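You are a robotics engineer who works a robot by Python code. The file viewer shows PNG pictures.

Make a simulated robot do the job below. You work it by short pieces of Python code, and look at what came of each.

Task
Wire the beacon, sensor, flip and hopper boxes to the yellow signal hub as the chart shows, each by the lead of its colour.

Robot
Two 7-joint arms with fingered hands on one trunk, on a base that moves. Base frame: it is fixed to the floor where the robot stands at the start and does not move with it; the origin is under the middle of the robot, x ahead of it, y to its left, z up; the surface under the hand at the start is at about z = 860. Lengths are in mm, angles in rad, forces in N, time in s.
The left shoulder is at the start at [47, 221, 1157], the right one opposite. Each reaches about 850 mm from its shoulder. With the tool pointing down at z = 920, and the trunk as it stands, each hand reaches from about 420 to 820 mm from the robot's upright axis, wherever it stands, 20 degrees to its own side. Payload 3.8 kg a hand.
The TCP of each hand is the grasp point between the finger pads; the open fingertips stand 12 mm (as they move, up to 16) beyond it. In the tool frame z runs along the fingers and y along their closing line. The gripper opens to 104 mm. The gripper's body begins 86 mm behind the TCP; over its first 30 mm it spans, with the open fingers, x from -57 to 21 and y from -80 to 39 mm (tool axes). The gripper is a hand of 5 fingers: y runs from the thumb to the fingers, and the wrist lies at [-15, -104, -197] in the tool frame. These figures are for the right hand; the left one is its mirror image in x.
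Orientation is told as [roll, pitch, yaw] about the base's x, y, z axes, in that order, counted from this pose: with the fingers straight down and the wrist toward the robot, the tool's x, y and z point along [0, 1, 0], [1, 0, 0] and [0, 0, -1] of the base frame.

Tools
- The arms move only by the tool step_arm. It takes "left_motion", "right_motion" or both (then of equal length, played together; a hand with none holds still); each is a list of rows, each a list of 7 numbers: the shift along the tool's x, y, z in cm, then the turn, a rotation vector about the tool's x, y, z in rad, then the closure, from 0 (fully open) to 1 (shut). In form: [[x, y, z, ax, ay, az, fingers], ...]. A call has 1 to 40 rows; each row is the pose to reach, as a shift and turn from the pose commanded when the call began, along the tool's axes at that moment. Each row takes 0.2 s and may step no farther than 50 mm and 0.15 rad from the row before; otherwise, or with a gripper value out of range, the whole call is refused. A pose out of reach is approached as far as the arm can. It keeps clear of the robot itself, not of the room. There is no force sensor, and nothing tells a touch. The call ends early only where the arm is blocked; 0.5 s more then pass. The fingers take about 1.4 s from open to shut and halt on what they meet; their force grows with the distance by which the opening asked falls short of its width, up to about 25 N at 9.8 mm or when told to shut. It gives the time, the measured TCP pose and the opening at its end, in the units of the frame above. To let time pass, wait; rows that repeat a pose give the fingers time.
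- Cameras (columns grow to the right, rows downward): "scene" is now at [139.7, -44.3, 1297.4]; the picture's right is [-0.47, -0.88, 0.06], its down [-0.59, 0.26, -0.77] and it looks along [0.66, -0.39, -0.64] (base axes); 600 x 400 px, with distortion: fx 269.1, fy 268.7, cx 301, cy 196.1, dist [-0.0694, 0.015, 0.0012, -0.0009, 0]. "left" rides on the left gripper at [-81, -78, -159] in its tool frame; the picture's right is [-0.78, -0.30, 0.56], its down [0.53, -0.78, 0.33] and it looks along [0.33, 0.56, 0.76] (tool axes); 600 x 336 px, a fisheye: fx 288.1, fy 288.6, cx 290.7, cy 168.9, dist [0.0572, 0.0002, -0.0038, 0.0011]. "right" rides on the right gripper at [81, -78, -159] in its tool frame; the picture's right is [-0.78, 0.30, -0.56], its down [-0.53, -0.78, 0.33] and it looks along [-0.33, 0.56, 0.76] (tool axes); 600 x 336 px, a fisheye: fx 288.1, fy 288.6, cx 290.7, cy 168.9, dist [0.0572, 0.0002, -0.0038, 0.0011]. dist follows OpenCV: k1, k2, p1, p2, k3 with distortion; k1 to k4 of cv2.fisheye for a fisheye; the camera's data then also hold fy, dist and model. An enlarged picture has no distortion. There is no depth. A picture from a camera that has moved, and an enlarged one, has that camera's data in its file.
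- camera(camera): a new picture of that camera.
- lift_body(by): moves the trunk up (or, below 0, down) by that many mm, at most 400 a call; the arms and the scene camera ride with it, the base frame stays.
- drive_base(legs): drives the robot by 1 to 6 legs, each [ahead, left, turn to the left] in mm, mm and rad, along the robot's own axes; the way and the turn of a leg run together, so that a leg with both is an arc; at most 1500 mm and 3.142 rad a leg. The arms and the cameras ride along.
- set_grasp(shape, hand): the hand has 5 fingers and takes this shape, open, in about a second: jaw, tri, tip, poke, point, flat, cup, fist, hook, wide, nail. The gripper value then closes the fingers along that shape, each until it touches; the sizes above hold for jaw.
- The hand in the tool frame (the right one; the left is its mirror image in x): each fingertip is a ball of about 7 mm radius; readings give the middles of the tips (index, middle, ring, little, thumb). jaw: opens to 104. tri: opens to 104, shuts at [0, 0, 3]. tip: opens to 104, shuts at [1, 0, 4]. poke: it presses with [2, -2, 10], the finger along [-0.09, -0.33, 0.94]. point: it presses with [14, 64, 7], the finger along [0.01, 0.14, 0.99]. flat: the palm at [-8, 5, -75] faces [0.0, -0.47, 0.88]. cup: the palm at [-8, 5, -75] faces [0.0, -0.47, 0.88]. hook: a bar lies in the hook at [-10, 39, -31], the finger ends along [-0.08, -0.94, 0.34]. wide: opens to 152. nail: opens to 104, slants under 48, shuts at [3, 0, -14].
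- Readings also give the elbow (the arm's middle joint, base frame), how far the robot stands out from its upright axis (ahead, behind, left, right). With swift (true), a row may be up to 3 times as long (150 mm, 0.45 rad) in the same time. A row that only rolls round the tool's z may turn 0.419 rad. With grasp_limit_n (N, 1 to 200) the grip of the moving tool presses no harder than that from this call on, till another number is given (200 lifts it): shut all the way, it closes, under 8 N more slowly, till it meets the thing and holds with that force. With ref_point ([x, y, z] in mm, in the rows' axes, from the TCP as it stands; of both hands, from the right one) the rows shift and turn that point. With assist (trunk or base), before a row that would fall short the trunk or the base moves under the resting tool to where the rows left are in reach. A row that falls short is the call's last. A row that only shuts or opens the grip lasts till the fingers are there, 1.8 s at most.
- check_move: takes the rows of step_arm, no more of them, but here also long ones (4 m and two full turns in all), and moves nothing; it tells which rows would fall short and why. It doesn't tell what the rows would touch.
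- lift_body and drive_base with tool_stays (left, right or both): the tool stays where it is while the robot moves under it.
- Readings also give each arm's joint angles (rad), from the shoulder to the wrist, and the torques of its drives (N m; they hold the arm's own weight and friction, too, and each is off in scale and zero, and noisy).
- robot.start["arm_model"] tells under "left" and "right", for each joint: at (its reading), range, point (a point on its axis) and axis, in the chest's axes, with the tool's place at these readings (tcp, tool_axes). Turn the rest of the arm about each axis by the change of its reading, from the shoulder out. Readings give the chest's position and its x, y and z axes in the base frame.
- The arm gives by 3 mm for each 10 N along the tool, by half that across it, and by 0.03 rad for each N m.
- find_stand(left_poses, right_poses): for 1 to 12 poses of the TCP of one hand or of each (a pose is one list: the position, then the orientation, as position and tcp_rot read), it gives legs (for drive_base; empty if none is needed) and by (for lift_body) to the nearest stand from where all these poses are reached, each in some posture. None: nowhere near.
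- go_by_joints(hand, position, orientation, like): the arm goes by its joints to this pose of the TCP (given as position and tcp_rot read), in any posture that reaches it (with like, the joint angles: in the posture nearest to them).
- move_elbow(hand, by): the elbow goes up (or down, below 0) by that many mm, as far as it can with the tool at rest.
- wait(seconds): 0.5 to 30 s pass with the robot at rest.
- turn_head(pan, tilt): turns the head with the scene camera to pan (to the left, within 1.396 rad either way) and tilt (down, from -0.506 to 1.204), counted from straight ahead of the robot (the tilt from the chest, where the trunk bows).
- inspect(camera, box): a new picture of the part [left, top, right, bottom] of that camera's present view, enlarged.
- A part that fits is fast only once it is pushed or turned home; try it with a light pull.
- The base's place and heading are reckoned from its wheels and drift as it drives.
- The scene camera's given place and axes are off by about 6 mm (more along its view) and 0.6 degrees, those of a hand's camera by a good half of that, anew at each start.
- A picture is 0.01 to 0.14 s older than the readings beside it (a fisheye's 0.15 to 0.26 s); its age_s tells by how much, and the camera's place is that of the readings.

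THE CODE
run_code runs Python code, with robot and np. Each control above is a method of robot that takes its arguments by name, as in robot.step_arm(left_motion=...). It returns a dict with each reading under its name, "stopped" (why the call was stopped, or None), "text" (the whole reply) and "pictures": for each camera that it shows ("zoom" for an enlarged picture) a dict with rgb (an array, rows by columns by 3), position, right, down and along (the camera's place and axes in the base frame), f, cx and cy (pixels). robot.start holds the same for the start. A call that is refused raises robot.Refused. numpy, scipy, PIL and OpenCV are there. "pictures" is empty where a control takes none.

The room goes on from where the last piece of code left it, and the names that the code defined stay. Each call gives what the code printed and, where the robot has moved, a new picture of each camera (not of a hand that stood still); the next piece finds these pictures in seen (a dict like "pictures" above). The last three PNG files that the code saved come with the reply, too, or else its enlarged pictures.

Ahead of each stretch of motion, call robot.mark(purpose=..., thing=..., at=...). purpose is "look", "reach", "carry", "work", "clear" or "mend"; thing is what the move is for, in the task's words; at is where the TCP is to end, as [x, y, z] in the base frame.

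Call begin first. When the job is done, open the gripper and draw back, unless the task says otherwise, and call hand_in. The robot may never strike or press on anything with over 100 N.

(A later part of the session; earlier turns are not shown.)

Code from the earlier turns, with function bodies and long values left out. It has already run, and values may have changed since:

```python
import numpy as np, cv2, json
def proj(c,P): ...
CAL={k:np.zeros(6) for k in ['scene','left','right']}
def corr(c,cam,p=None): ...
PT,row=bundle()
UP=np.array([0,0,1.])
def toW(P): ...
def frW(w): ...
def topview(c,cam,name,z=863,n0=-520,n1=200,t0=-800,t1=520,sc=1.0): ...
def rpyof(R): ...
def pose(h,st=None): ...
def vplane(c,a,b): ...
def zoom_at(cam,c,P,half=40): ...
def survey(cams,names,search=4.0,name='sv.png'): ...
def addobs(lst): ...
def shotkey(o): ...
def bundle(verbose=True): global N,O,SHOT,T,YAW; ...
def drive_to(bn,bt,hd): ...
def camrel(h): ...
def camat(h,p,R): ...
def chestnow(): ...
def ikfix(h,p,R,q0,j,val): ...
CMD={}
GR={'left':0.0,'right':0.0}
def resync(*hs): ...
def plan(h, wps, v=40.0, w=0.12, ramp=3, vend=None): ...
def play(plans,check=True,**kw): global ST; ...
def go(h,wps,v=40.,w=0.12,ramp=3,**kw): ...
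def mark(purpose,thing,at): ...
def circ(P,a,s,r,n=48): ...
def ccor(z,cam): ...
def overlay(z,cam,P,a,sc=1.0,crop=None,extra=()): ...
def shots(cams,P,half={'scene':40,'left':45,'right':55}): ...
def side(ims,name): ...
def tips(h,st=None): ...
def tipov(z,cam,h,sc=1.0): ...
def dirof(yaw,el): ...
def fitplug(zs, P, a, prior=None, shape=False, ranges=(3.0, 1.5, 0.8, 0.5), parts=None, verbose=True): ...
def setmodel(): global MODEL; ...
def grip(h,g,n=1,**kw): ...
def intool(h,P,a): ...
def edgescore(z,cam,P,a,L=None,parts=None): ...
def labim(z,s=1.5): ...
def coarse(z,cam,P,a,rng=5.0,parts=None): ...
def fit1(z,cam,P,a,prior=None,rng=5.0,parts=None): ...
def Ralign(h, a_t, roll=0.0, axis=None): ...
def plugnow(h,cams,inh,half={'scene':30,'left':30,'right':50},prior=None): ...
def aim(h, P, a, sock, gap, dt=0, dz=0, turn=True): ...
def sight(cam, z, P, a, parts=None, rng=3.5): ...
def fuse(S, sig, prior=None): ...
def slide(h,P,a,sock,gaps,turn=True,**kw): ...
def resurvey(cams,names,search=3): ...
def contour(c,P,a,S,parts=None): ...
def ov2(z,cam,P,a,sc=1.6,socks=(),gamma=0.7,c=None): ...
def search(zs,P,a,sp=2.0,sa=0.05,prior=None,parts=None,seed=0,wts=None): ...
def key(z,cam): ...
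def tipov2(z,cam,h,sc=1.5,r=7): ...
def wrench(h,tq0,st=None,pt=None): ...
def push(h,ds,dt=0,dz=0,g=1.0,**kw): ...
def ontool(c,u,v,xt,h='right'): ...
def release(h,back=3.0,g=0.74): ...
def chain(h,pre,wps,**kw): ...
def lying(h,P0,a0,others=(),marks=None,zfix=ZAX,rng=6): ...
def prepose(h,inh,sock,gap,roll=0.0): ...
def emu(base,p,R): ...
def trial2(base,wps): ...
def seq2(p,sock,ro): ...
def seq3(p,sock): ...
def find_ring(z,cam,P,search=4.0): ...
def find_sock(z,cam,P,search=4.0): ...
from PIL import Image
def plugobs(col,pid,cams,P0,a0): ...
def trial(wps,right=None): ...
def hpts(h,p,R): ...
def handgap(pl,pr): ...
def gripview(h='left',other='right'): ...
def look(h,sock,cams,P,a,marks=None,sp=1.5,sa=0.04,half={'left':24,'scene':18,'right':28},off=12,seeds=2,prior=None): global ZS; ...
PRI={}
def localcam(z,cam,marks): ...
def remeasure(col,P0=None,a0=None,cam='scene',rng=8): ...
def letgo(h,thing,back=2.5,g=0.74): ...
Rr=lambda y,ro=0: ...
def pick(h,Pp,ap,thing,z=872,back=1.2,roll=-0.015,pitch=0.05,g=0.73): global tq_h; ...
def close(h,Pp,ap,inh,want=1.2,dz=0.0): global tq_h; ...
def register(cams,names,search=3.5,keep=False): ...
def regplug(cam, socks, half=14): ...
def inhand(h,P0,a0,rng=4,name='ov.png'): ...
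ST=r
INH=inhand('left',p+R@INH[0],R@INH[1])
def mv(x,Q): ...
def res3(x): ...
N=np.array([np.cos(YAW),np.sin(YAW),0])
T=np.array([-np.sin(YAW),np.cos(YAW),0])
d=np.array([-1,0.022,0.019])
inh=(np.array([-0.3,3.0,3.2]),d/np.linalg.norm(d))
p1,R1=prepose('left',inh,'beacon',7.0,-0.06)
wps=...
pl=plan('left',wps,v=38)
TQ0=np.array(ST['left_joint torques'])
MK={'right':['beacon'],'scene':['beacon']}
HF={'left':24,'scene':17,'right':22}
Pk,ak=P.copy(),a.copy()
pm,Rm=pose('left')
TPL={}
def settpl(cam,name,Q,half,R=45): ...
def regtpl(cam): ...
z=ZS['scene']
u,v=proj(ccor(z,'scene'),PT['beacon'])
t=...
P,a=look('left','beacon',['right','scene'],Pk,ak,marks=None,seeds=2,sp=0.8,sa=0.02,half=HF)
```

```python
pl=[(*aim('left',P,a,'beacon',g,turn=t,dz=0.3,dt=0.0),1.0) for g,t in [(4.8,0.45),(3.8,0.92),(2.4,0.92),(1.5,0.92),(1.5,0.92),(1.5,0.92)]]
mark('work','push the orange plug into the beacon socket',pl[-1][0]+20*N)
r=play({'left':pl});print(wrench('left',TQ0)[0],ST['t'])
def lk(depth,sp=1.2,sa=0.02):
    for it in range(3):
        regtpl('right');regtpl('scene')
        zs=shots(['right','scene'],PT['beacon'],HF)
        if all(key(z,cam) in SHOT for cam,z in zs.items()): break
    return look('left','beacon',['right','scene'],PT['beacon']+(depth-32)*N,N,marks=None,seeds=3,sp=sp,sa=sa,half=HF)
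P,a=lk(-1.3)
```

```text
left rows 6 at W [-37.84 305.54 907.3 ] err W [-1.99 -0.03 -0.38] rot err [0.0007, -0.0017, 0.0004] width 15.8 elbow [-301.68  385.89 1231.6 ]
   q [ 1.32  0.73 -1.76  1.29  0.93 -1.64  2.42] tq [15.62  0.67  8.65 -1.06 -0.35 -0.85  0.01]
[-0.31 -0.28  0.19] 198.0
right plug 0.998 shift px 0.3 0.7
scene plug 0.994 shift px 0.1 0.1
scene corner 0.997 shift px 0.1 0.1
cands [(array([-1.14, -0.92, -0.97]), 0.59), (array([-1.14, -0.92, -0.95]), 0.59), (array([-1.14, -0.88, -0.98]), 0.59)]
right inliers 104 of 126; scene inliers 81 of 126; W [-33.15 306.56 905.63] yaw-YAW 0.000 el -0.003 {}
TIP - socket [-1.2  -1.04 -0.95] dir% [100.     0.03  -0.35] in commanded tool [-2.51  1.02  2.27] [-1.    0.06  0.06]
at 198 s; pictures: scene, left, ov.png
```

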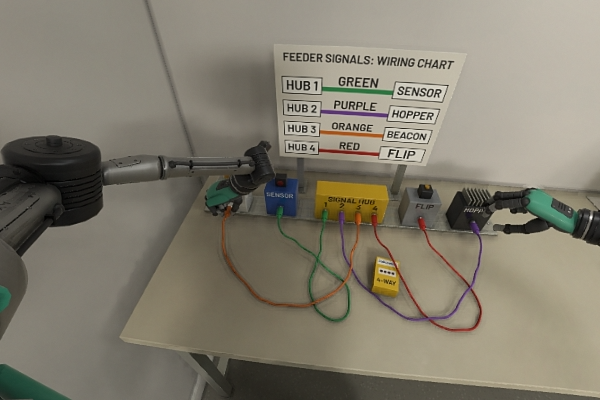

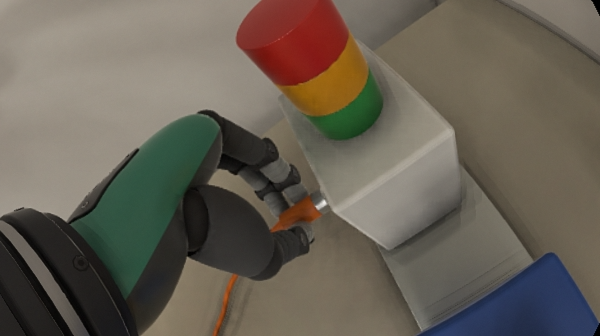

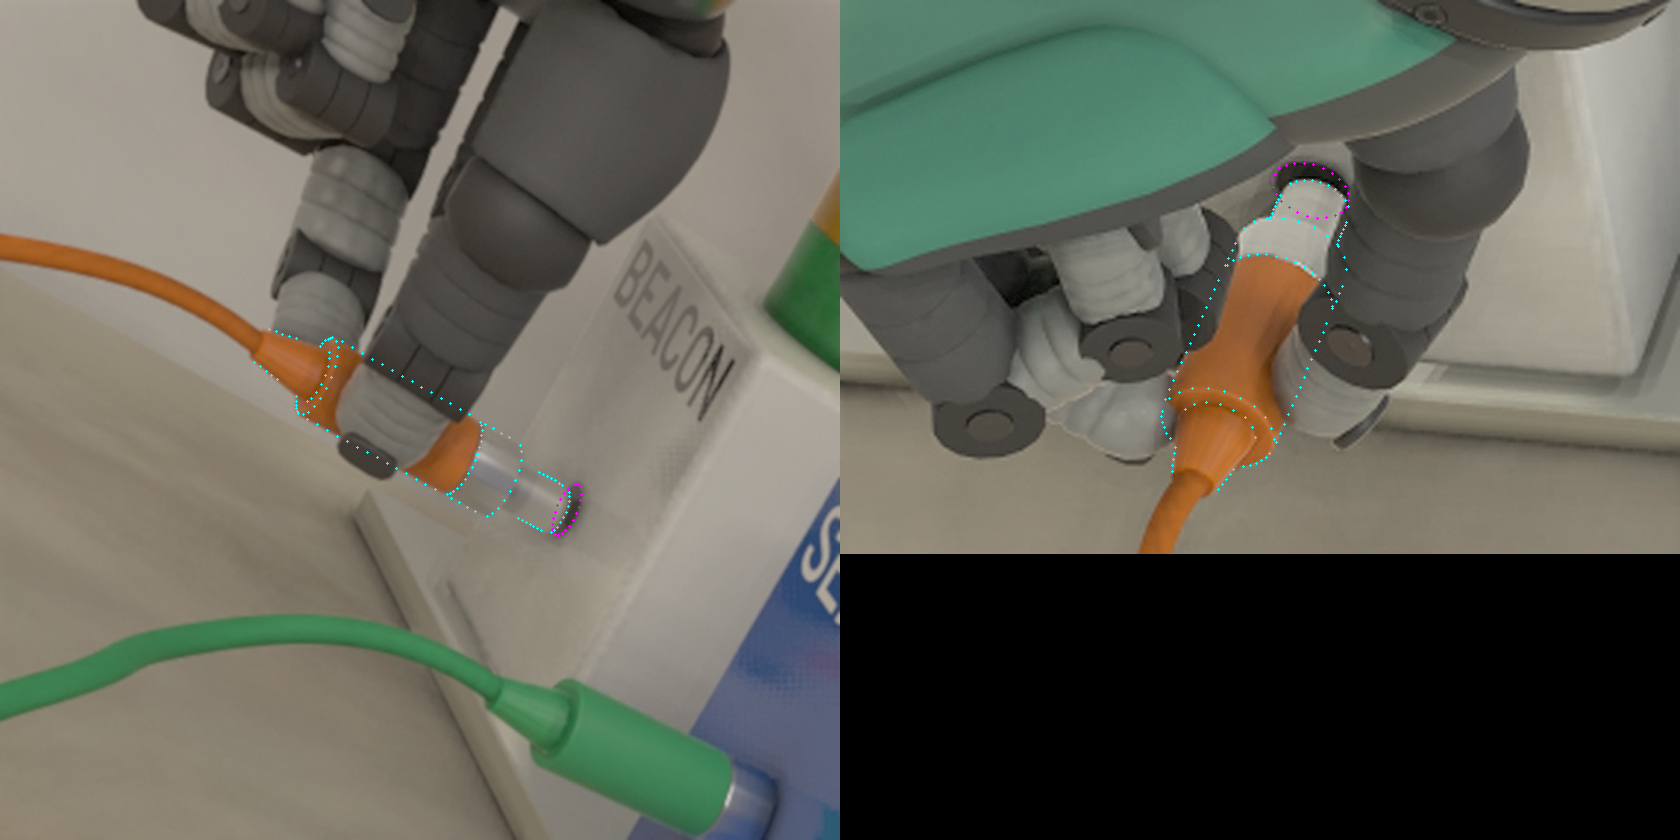

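```python
r=push('left',[0.3,0.9,0.9,0.9],dt=1.1,dz=1.0);print('force',wrench('left',TQ0)[0])
P,a=lk(-0.3)
```

```text
left rows 4 at W [-36.42 306.7  908.8 ] err W [-1.46  0.02  0.12] rot err [0.0007, -0.0017, 0.0004] width 15.8 elbow [-302.47  387.58 1232.2 ]
   q [ 1.32  0.73 -1.75  1.29  0.92 -1.64  2.41] tq [15.65  0.49  8.53 -1.24 -0.36 -0.85  0.03]
force [-0.16 -0.09 -0.03]
right plug 0.998 shift px 0.6 1.5
scene plug 0.992 shift px 0.5 0.1
scene corner 0.996 shift px 0.5 0.1
cands [(array([ 0.33,  0.01, -0.09]), 0.592), (array([ 0.32,  0.01, -0.09]), 0.592), (array([ 0.33,  0.  , -0.09]), 0.592)]
right inliers 103 of 126; scene inliers 75 of 126; W [-31.67 307.58 906.54] yaw-YAW 0.004 el -0.005 {}
TIP - socket [ 0.29  0.07 -0.07] dir% [100.     0.35  -0.47] in commanded tool [-3.1   0.97  2.39] [-1.    0.07  0.07]
at 199 s; pictures: scene, ov.png
```

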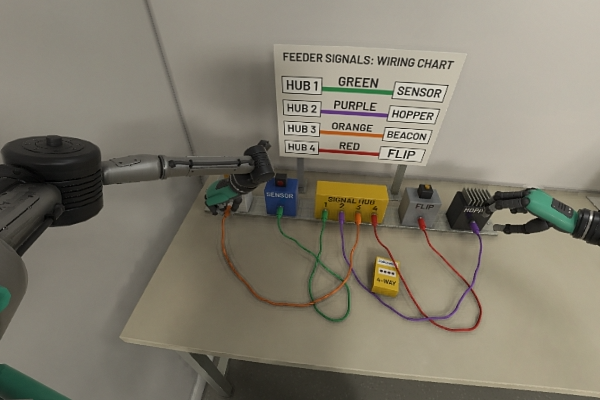

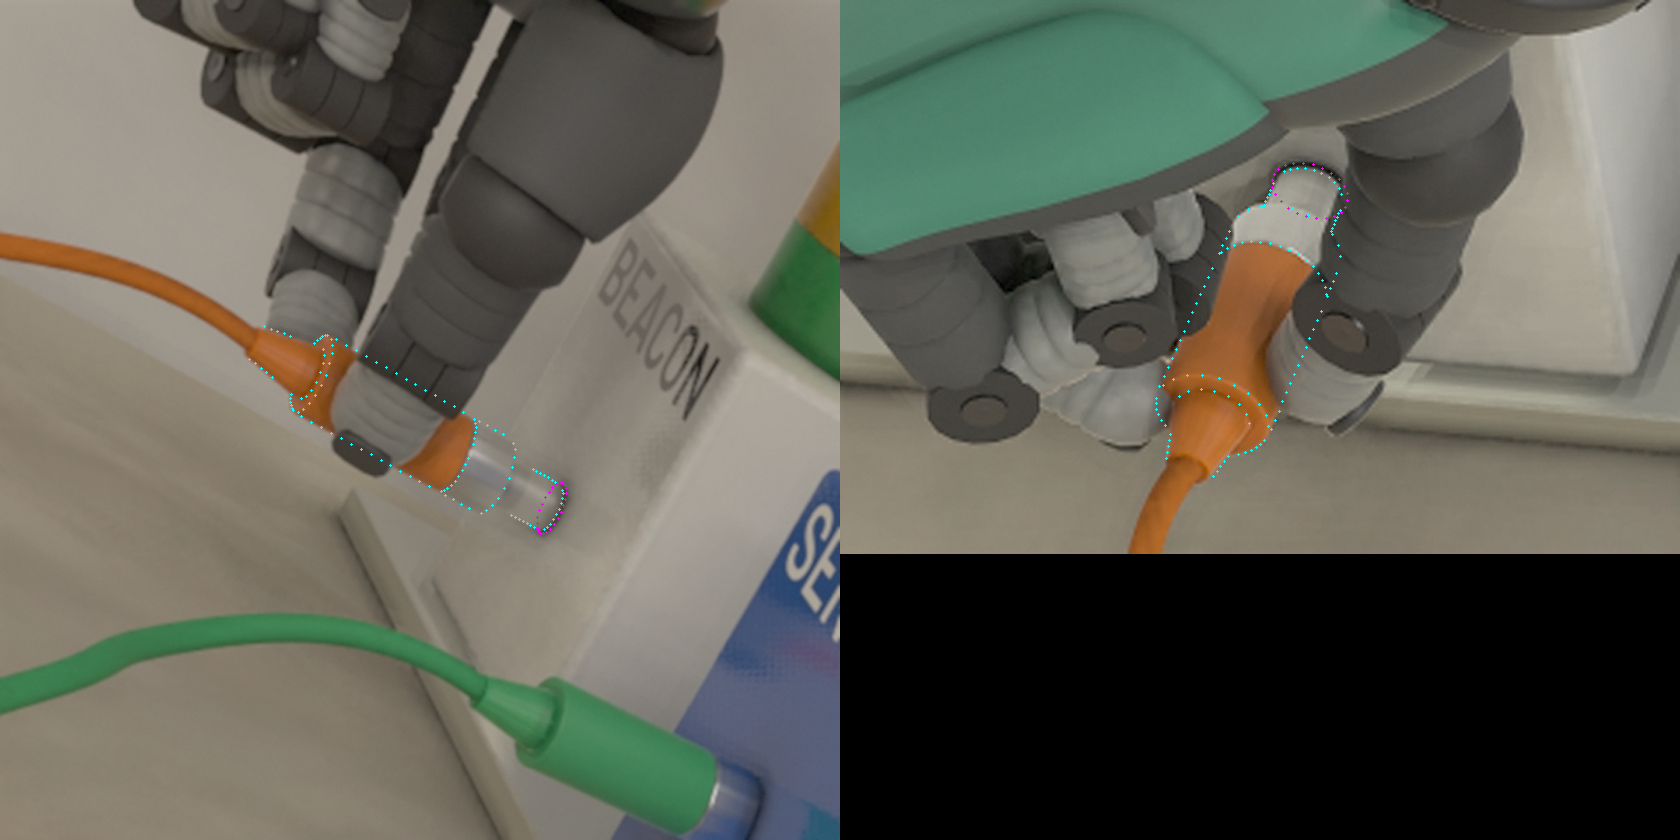

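```python
r=push('left',[1.2,2.6,4.2,5,5,5],dt=0,dz=0.1);print('force',wrench('left',TQ0)[0])
P,a=lk(3.0,sp=1.5)
```

```text
left rows 6 at W [-30.65 308.58 908.4 ] err W [-0.69  1.91 -0.38] rot err [0.0018, 0.0003, -0.0025] width 16.7 elbow [-300.74  378.54 1232.9 ]
   q [ 1.33  0.71 -1.77  1.25  0.94 -1.62  2.4 ] tq [17.28  0.41  9.36 -1.79 -0.99 -0.17  0.14]
force [ 4.06 -0.36 -0.42]
right plug 0.996 shift px 1.0 0.7
scene plug 0.988 shift px 0.1 -0.0
scene corner 0.990 shift px 0.1 0.6
cands [(array([ 3.67,  1.75, -0.58]), 0.548), (array([ 3.66,  1.76, -0.58]), 0.548), (array([ 3.66,  1.75, -0.58]), 0.548)]
right inliers 103 of 126; scene inliers 64 of 126; W [-28.32 308.56 906.55] yaw-YAW 0.030 el -0.018 {}
TIP - socket [ 3.61  1.89 -0.5 ] dir% [99.94  2.97 -1.83] in commanded tool [-1.38  1.84  2.43] [-0.99  0.09  0.08]
at 200 s; pictures: scene, left, ov.png
```

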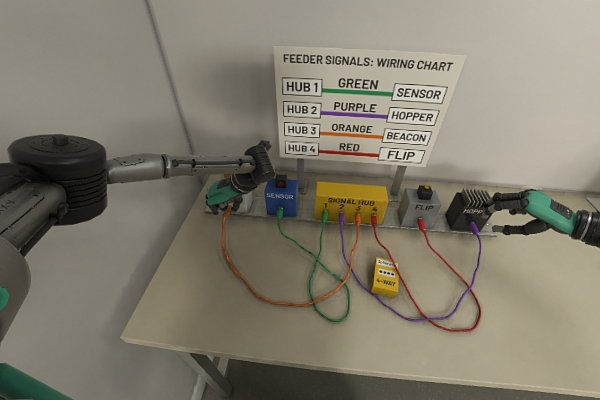

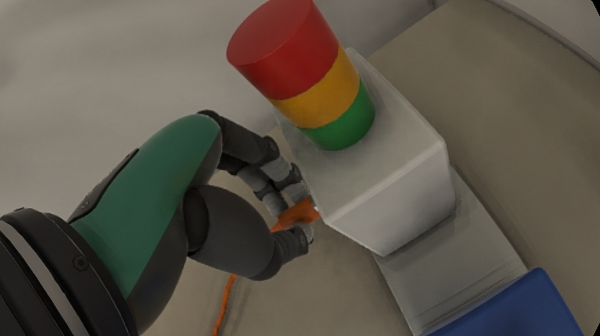

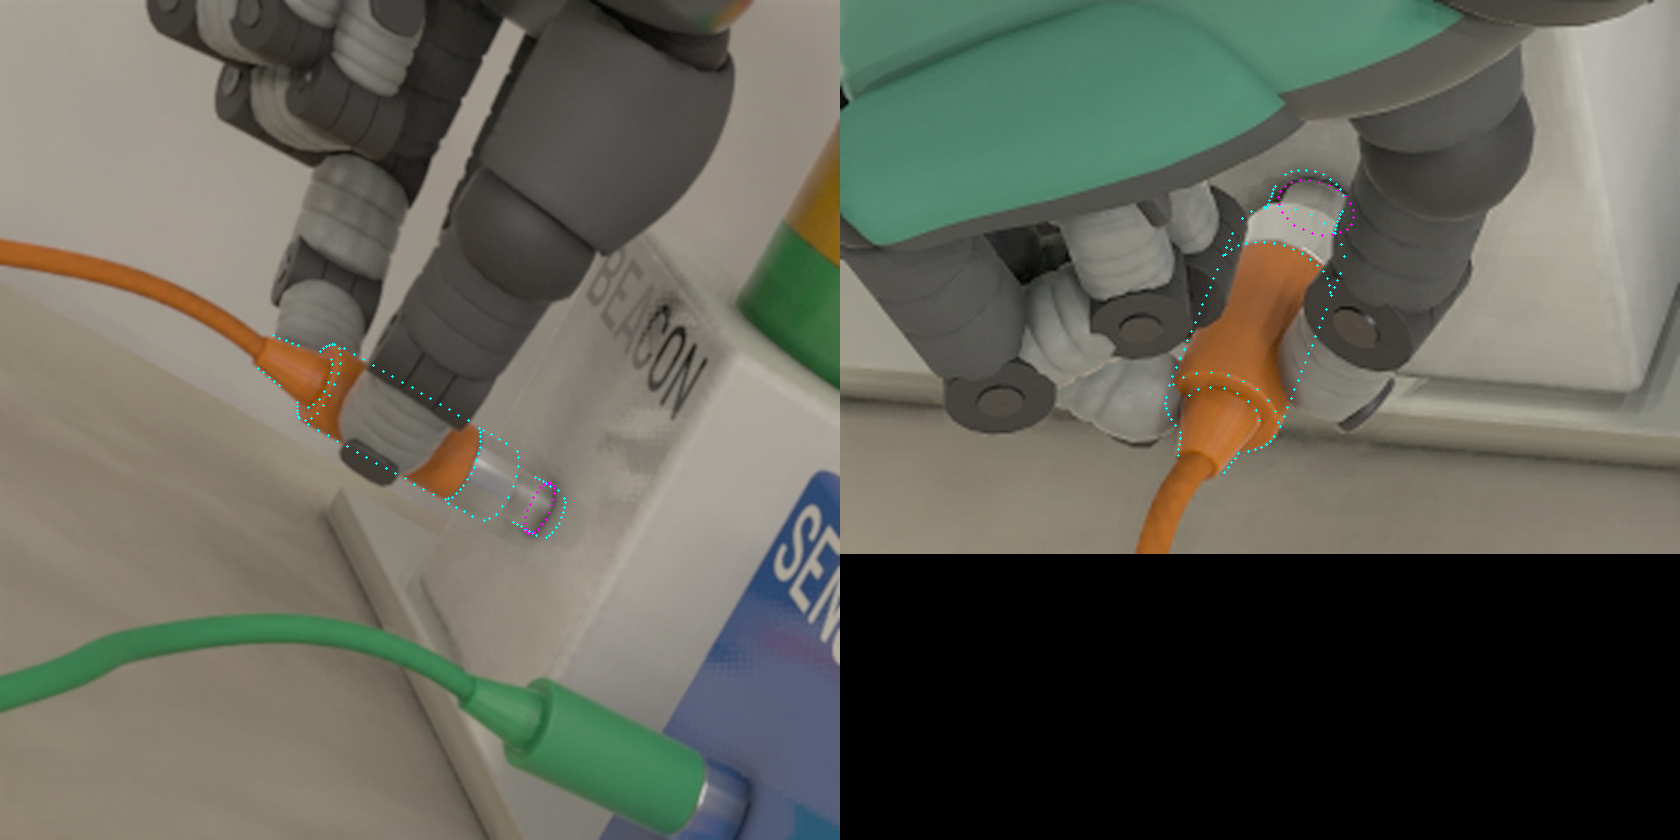

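```python
r=push('left',[2,4.5,7,9.5,12,14,14.8,14.8,14.8],dt=-0.4,dz=0.0);print('force',wrench('left',TQ0)[0],ST['left_fingertips'])
P,a=lk(10.5,sp=2)
```

```text
left rows 9 at W [-19.07 307.9  910.  ] err W [-3.92  1.62  1.22] rot err [0.0019, 0.0023, 0.0016] width 16.1 elbow [-298.7   369.45 1232.  ]
   q [ 1.32  0.67 -1.76  1.17  0.94 -1.6   2.36] tq [19.14  0.65  9.61 -2.43 -1.77  0.57  0.33]
force [ 9.11  0.19 -1.12] [[-8.8, 13.1, 2.8], [9.1, 13.4, 1.6], [24.2, -4.3, -66.3], [36.9, -6.6, -70.1], [1.2, -11.6, 2.5]]
right plug 0.997 shift px -1.4 2.8
scene plug 0.986 shift px -0.3 0.1
scene corner 0.989 shift px -0.2 0.8
cands [(array([11.09, -0.97,  0.4 ]), 0.512), (array([11.1 , -0.95,  0.37]), 0.512), (array([11.1 , -0.97,  0.39]), 0.512)]
right inliers 78 of 126; scene inliers 79 of 126; W [-20.82 307.47 906.43] yaw-YAW -0.032 el 0.019 {}
TIP - socket [11.11 -1.16  0.57] dir% [99.93 -3.17  1.9 ] in commanded tool [5.85 0.69 2.07] [-1.    0.03  0.04]
at 202 s; pictures: scene, left, ov.png
```

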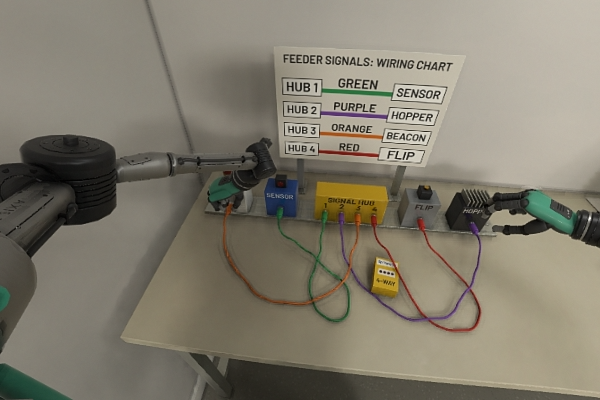

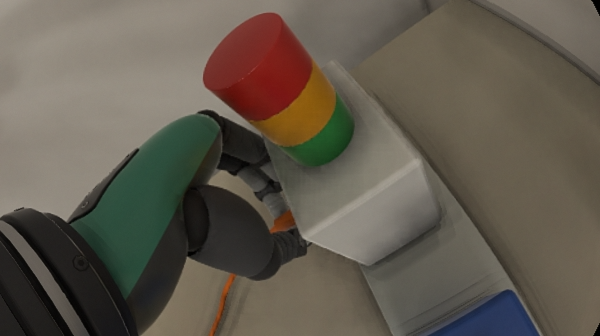

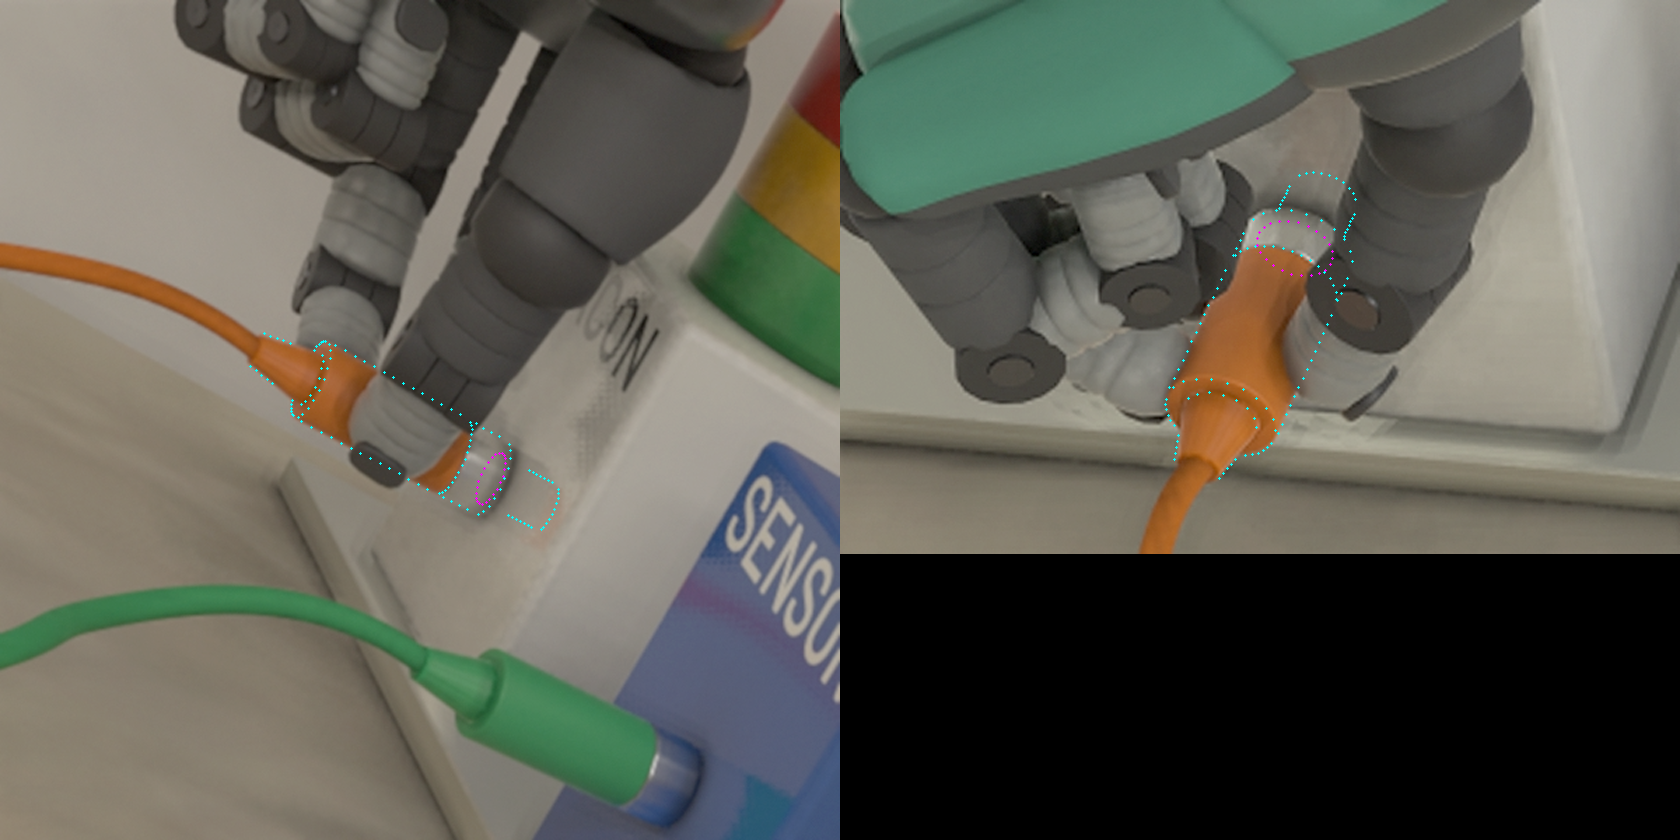

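```python
mark('work','press home and pull lightly on the orange plug',CMD['left'][0]-9.5*N)
r=push('left',[1.5,2.5,2.5,-2,-6.5,-9.8,-9.8,-9.8],dz=0);print('force',wrench('left',TQ0)[0],ST['left_fingertips'])
P,a=lk(11,sp=1.2)
```

```text
left rows 8 at W [-23.38 306.36 910.3 ] err W [1.58 0.08 1.52] rot err [0.0005, -0.0047, -0.0048] width 16.3 elbow [-297.62  377.44 1233.6 ]
   q [ 1.32  0.69 -1.76  1.22  0.93 -1.61  2.38] tq [15.21  0.91  7.92 -1.41  0.09 -1.52 -0.09]
force [-3.61  0.7   0.78] [[-9.4, 13.7, 3.4], [9.2, 12.5, 2.1], [24.2, -4.3, -66.3], [36.9, -6.6, -70.1], [-5.1, -12.0, 2.1]]
right plug 0.996 shift px 6.4 3.2
scene plug 0.991 shift px -0.1 0.6
scene corner 0.992 shift px -0.3 1.0
cands [(array([11.1 , -0.91,  0.45]), 0.5), (array([11.11, -0.92,  0.43]), 0.5), (array([11.11, -0.91,  0.44]), 0.5)]
right inliers 80 of 126; scene inliers 74 of 126; W [-20.79 306.31 906.78] yaw-YAW 0.016 el 0.015 {}
TIP - socket [11.16 -0.8   0.79] dir% [99.98  1.58  1.48] in commanded tool [-4.04  0.16  2.25] [-1.    0.08  0.05]
at 204 s; pictures: scene, left, ov.png
```

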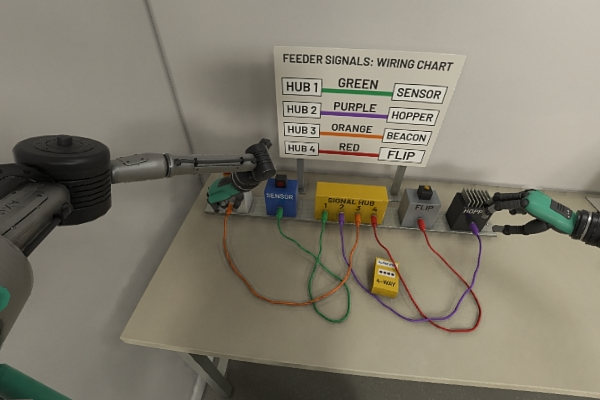

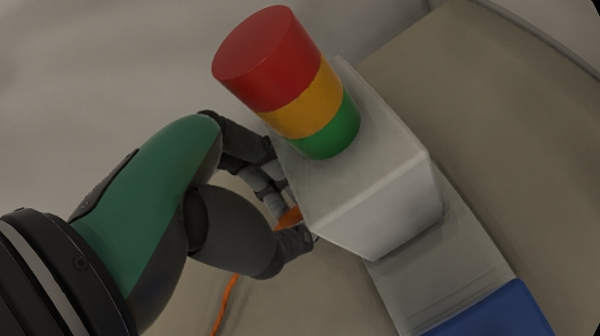

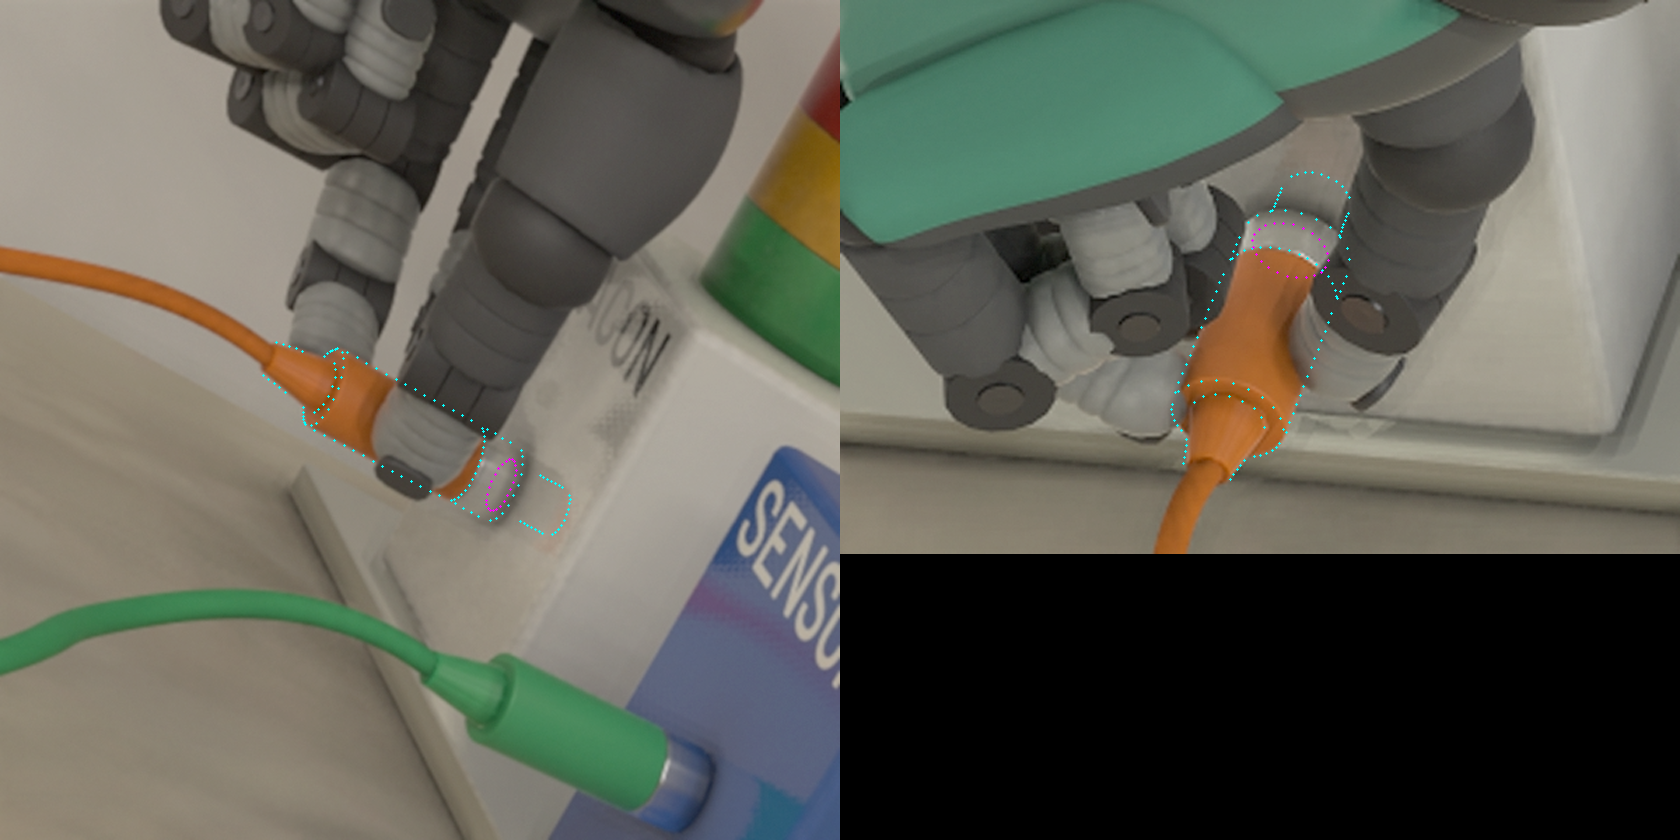

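```python
p,R=CMD['left'];g=0.73;q=p+2.2*N+0.3*T;end=frW([-135,200,1020])
pl=chain('left',[(q,R,0.88),(q,R,g),(q,R,g)],[(q+22*UP-1.5*N,R,g),(q+50*UP-10*N,R,g),(frW([-70,280,995]),Rr(-0.12,-0.03),0.5),(end,Rr(-0.35),0.0)],v=35,ramp=3)
pr0,Rr0=CMD['right']
pr=plan('right',[(pr0-45*N+25*UP-15*T,Rr0,0.55),(pr0-90*N+50*UP-35*T,Rr0,0.0)],v=20)
pr=[(pr0,Rr0,GR['right'])]*max(0,len(pl)-len(pr))+pr
print(len(pl),len(pr),handgap(pl,pr).min())
mark('clear','orange plug in the beacon box',end)
r=play({'left':pl+pl[-1:],'right':pr+pr[-1:]})
```

```text
12 12 422.0
left rows 13 at W [-137.58  200.6  1017.8 ] err W [-2.58  0.6  -2.2 ] rot err [-0.003, -0.0053, -0.0007] width 98.6 elbow [-311.89  412.76 1272.5 ]
   q [ 1.48  0.85 -1.7   1.95  1.01 -1.91  2.5 ] tq [13.17 -0.24  9.63 -0.87 -0.16 -0.82 -0.03]
right rows 13 at W [-170.09 -366.71 1049.7 ] err W [0.45 1.34 0.4 ] rot err [-0.0021, 0.0005, 0.0024] width 98.1 elbow [-582.83 -437.13 1187.6 ]
   q [ 0.64  1.07 -0.65  1.2   2.54 -1.18 -1.6 ] tq [11.73  8.72  8.37  3.17  0.99  0.02  0.03]
at 208 s; pictures: scene, right, left
```

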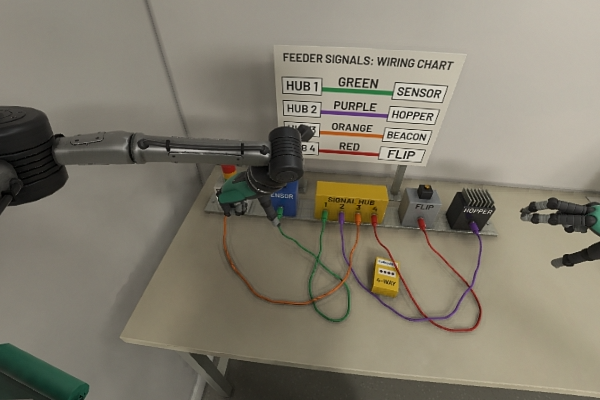

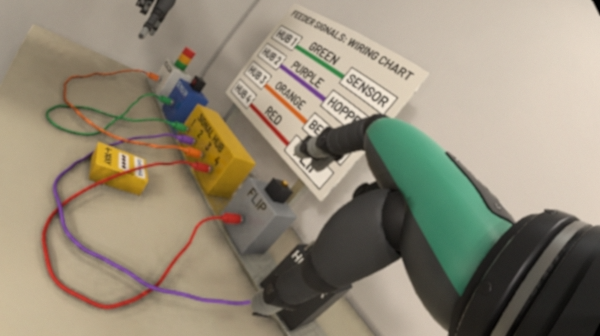

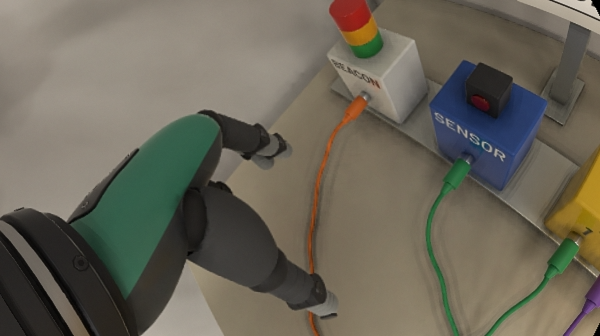

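```python
PRI.clear();tiles=[]
for cam,k,hf in [('left','beacon',24),('left','sensor',30),('right','beacon',12),('right','sensor',15),('right','h2',26),('right','flip',28),('scene','h1',13),('scene','h2',13),('scene','h3',13),('scene','h4',13),('scene','flip',13),('scene','hopper',14)]:
    z=shots([cam],PT[k]-15*N,{cam:hf}).get(cam)
    if z is None: print(cam,k,'none');tiles.append(np.zeros((400,480,3),np.uint8));continue
    im=(255*(z['rgb']/255.)**0.8).astype(np.uint8);H,W=im.shape[:2];w=min(W,int(H*1.2));h=int(w/1.2);im=im[(H-h)//2:(H-h)//2+h,(W-w)//2:(W-w)//2+w]
    im=cv2.resize(im,(480,400),interpolation=cv2.INTER_AREA);cv2.putText(im,cam+' '+k,(5,20),0,0.6,(255,255,255),2);tiles.append(im)
Image.fromarray(np.vstack([np.hstack(tiles[i:i+4]) for i in range(0,12,4)])).save('all.png')
c=robot.camera(camera='scene')['pictures']['scene'];topview(c,'scene','tv.png',z=866,n0=-420,n1=140,t0=-900,t1=480,sc=1.1)
z=robot.inspect(camera='scene',box=[190,140,520,360])['pictures']['zoom'];Image.fromarray(z['rgb']).resize((1200,int(1200*z['rgb'].shape[0]/z['rgb'].shape[1])),Image.LANCZOS).save('z.png')
```

```text
at 213 s; pictures: all.png, tv.png, z.png
```

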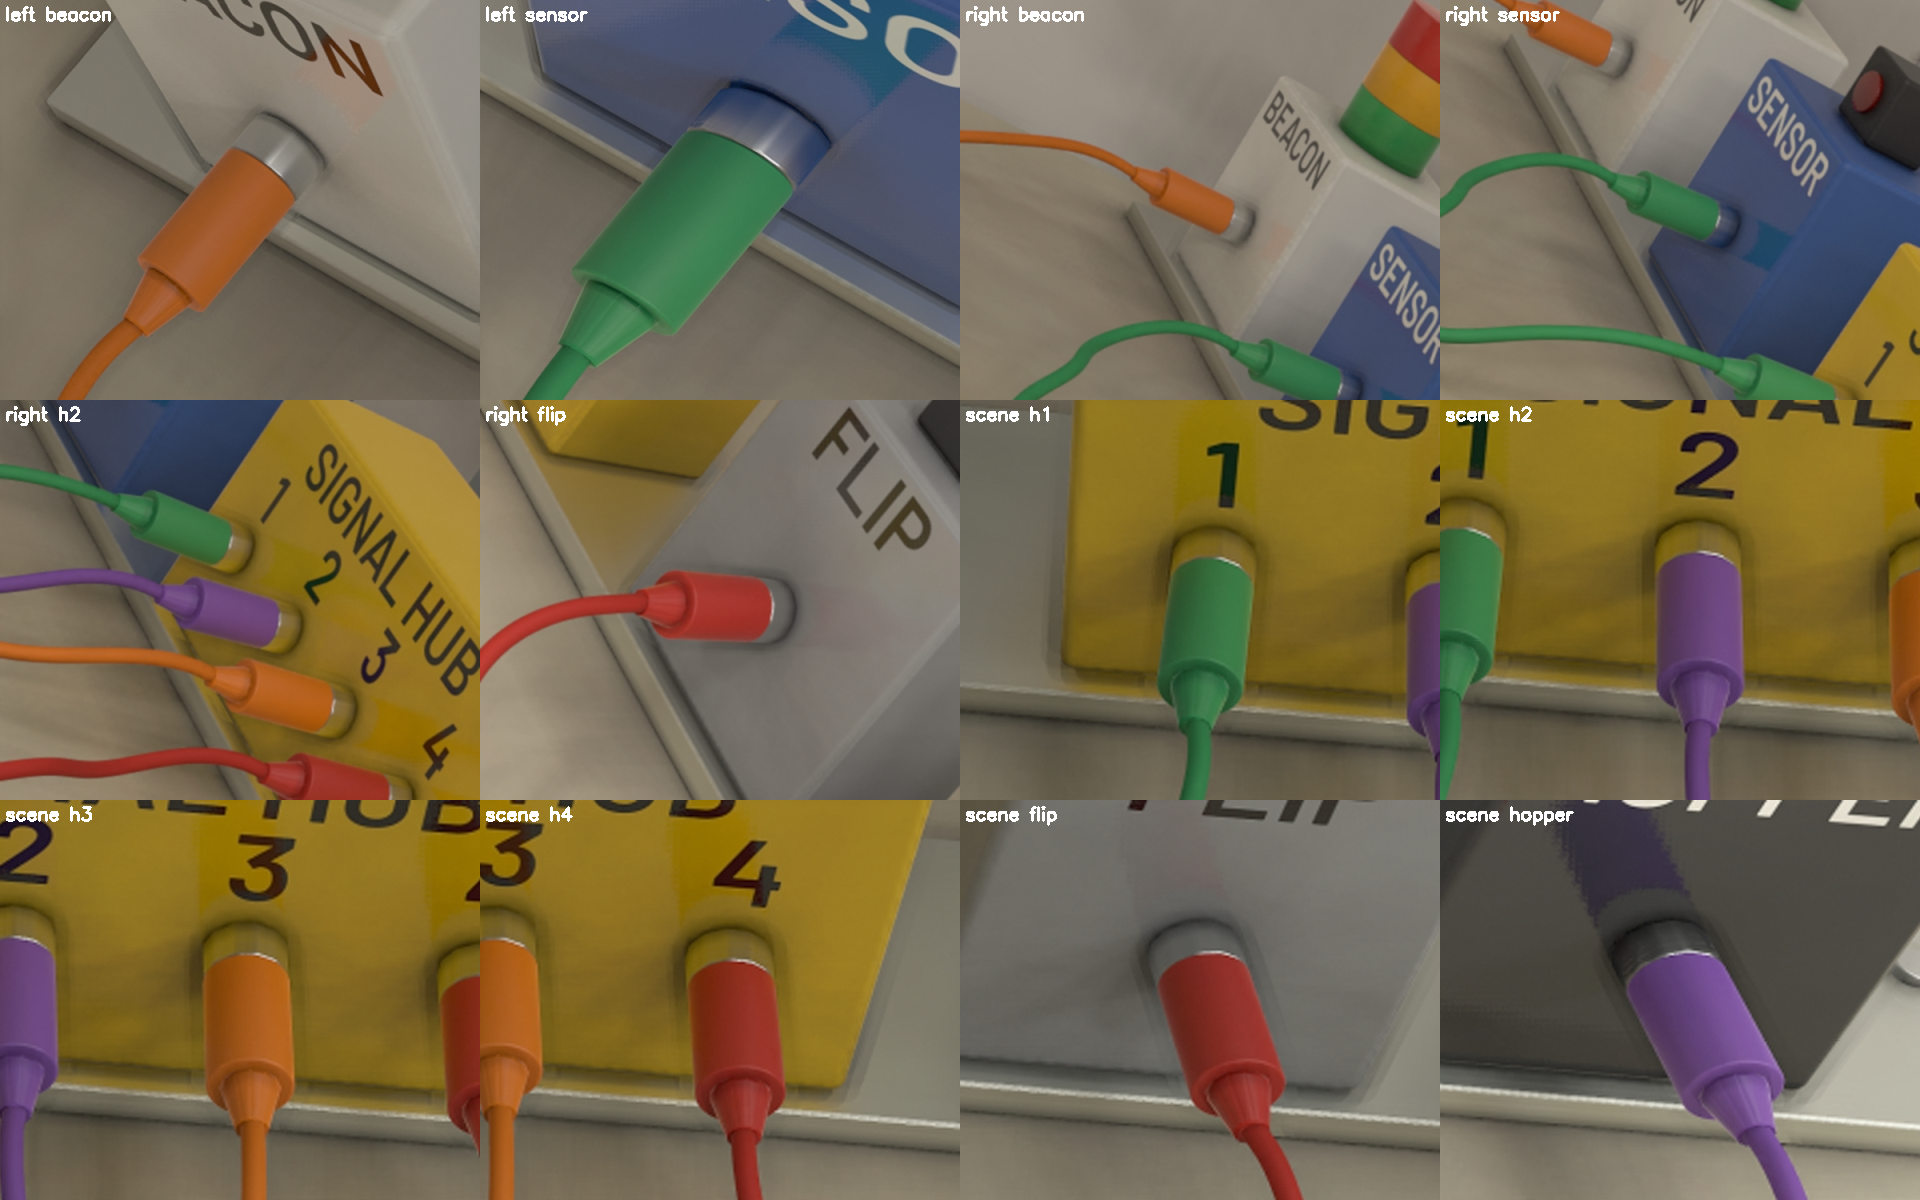

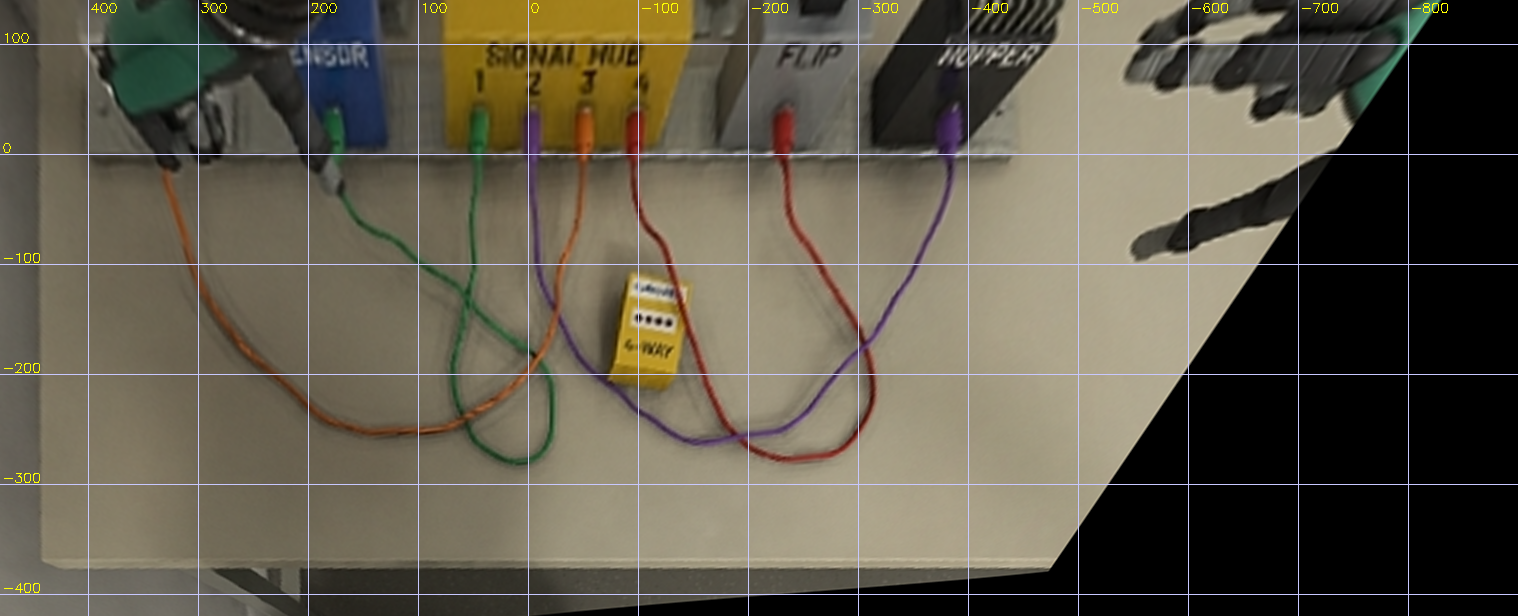

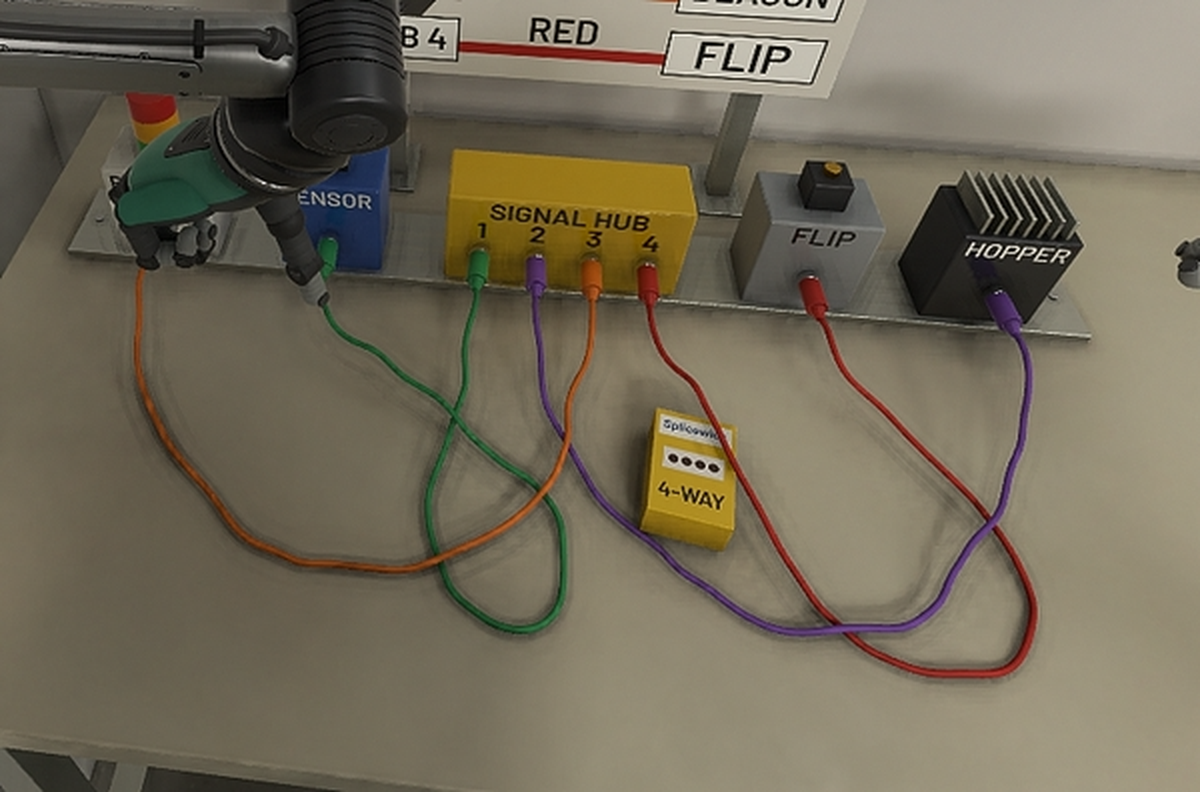

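Request:
hand_in()

```text
Handed in.
```

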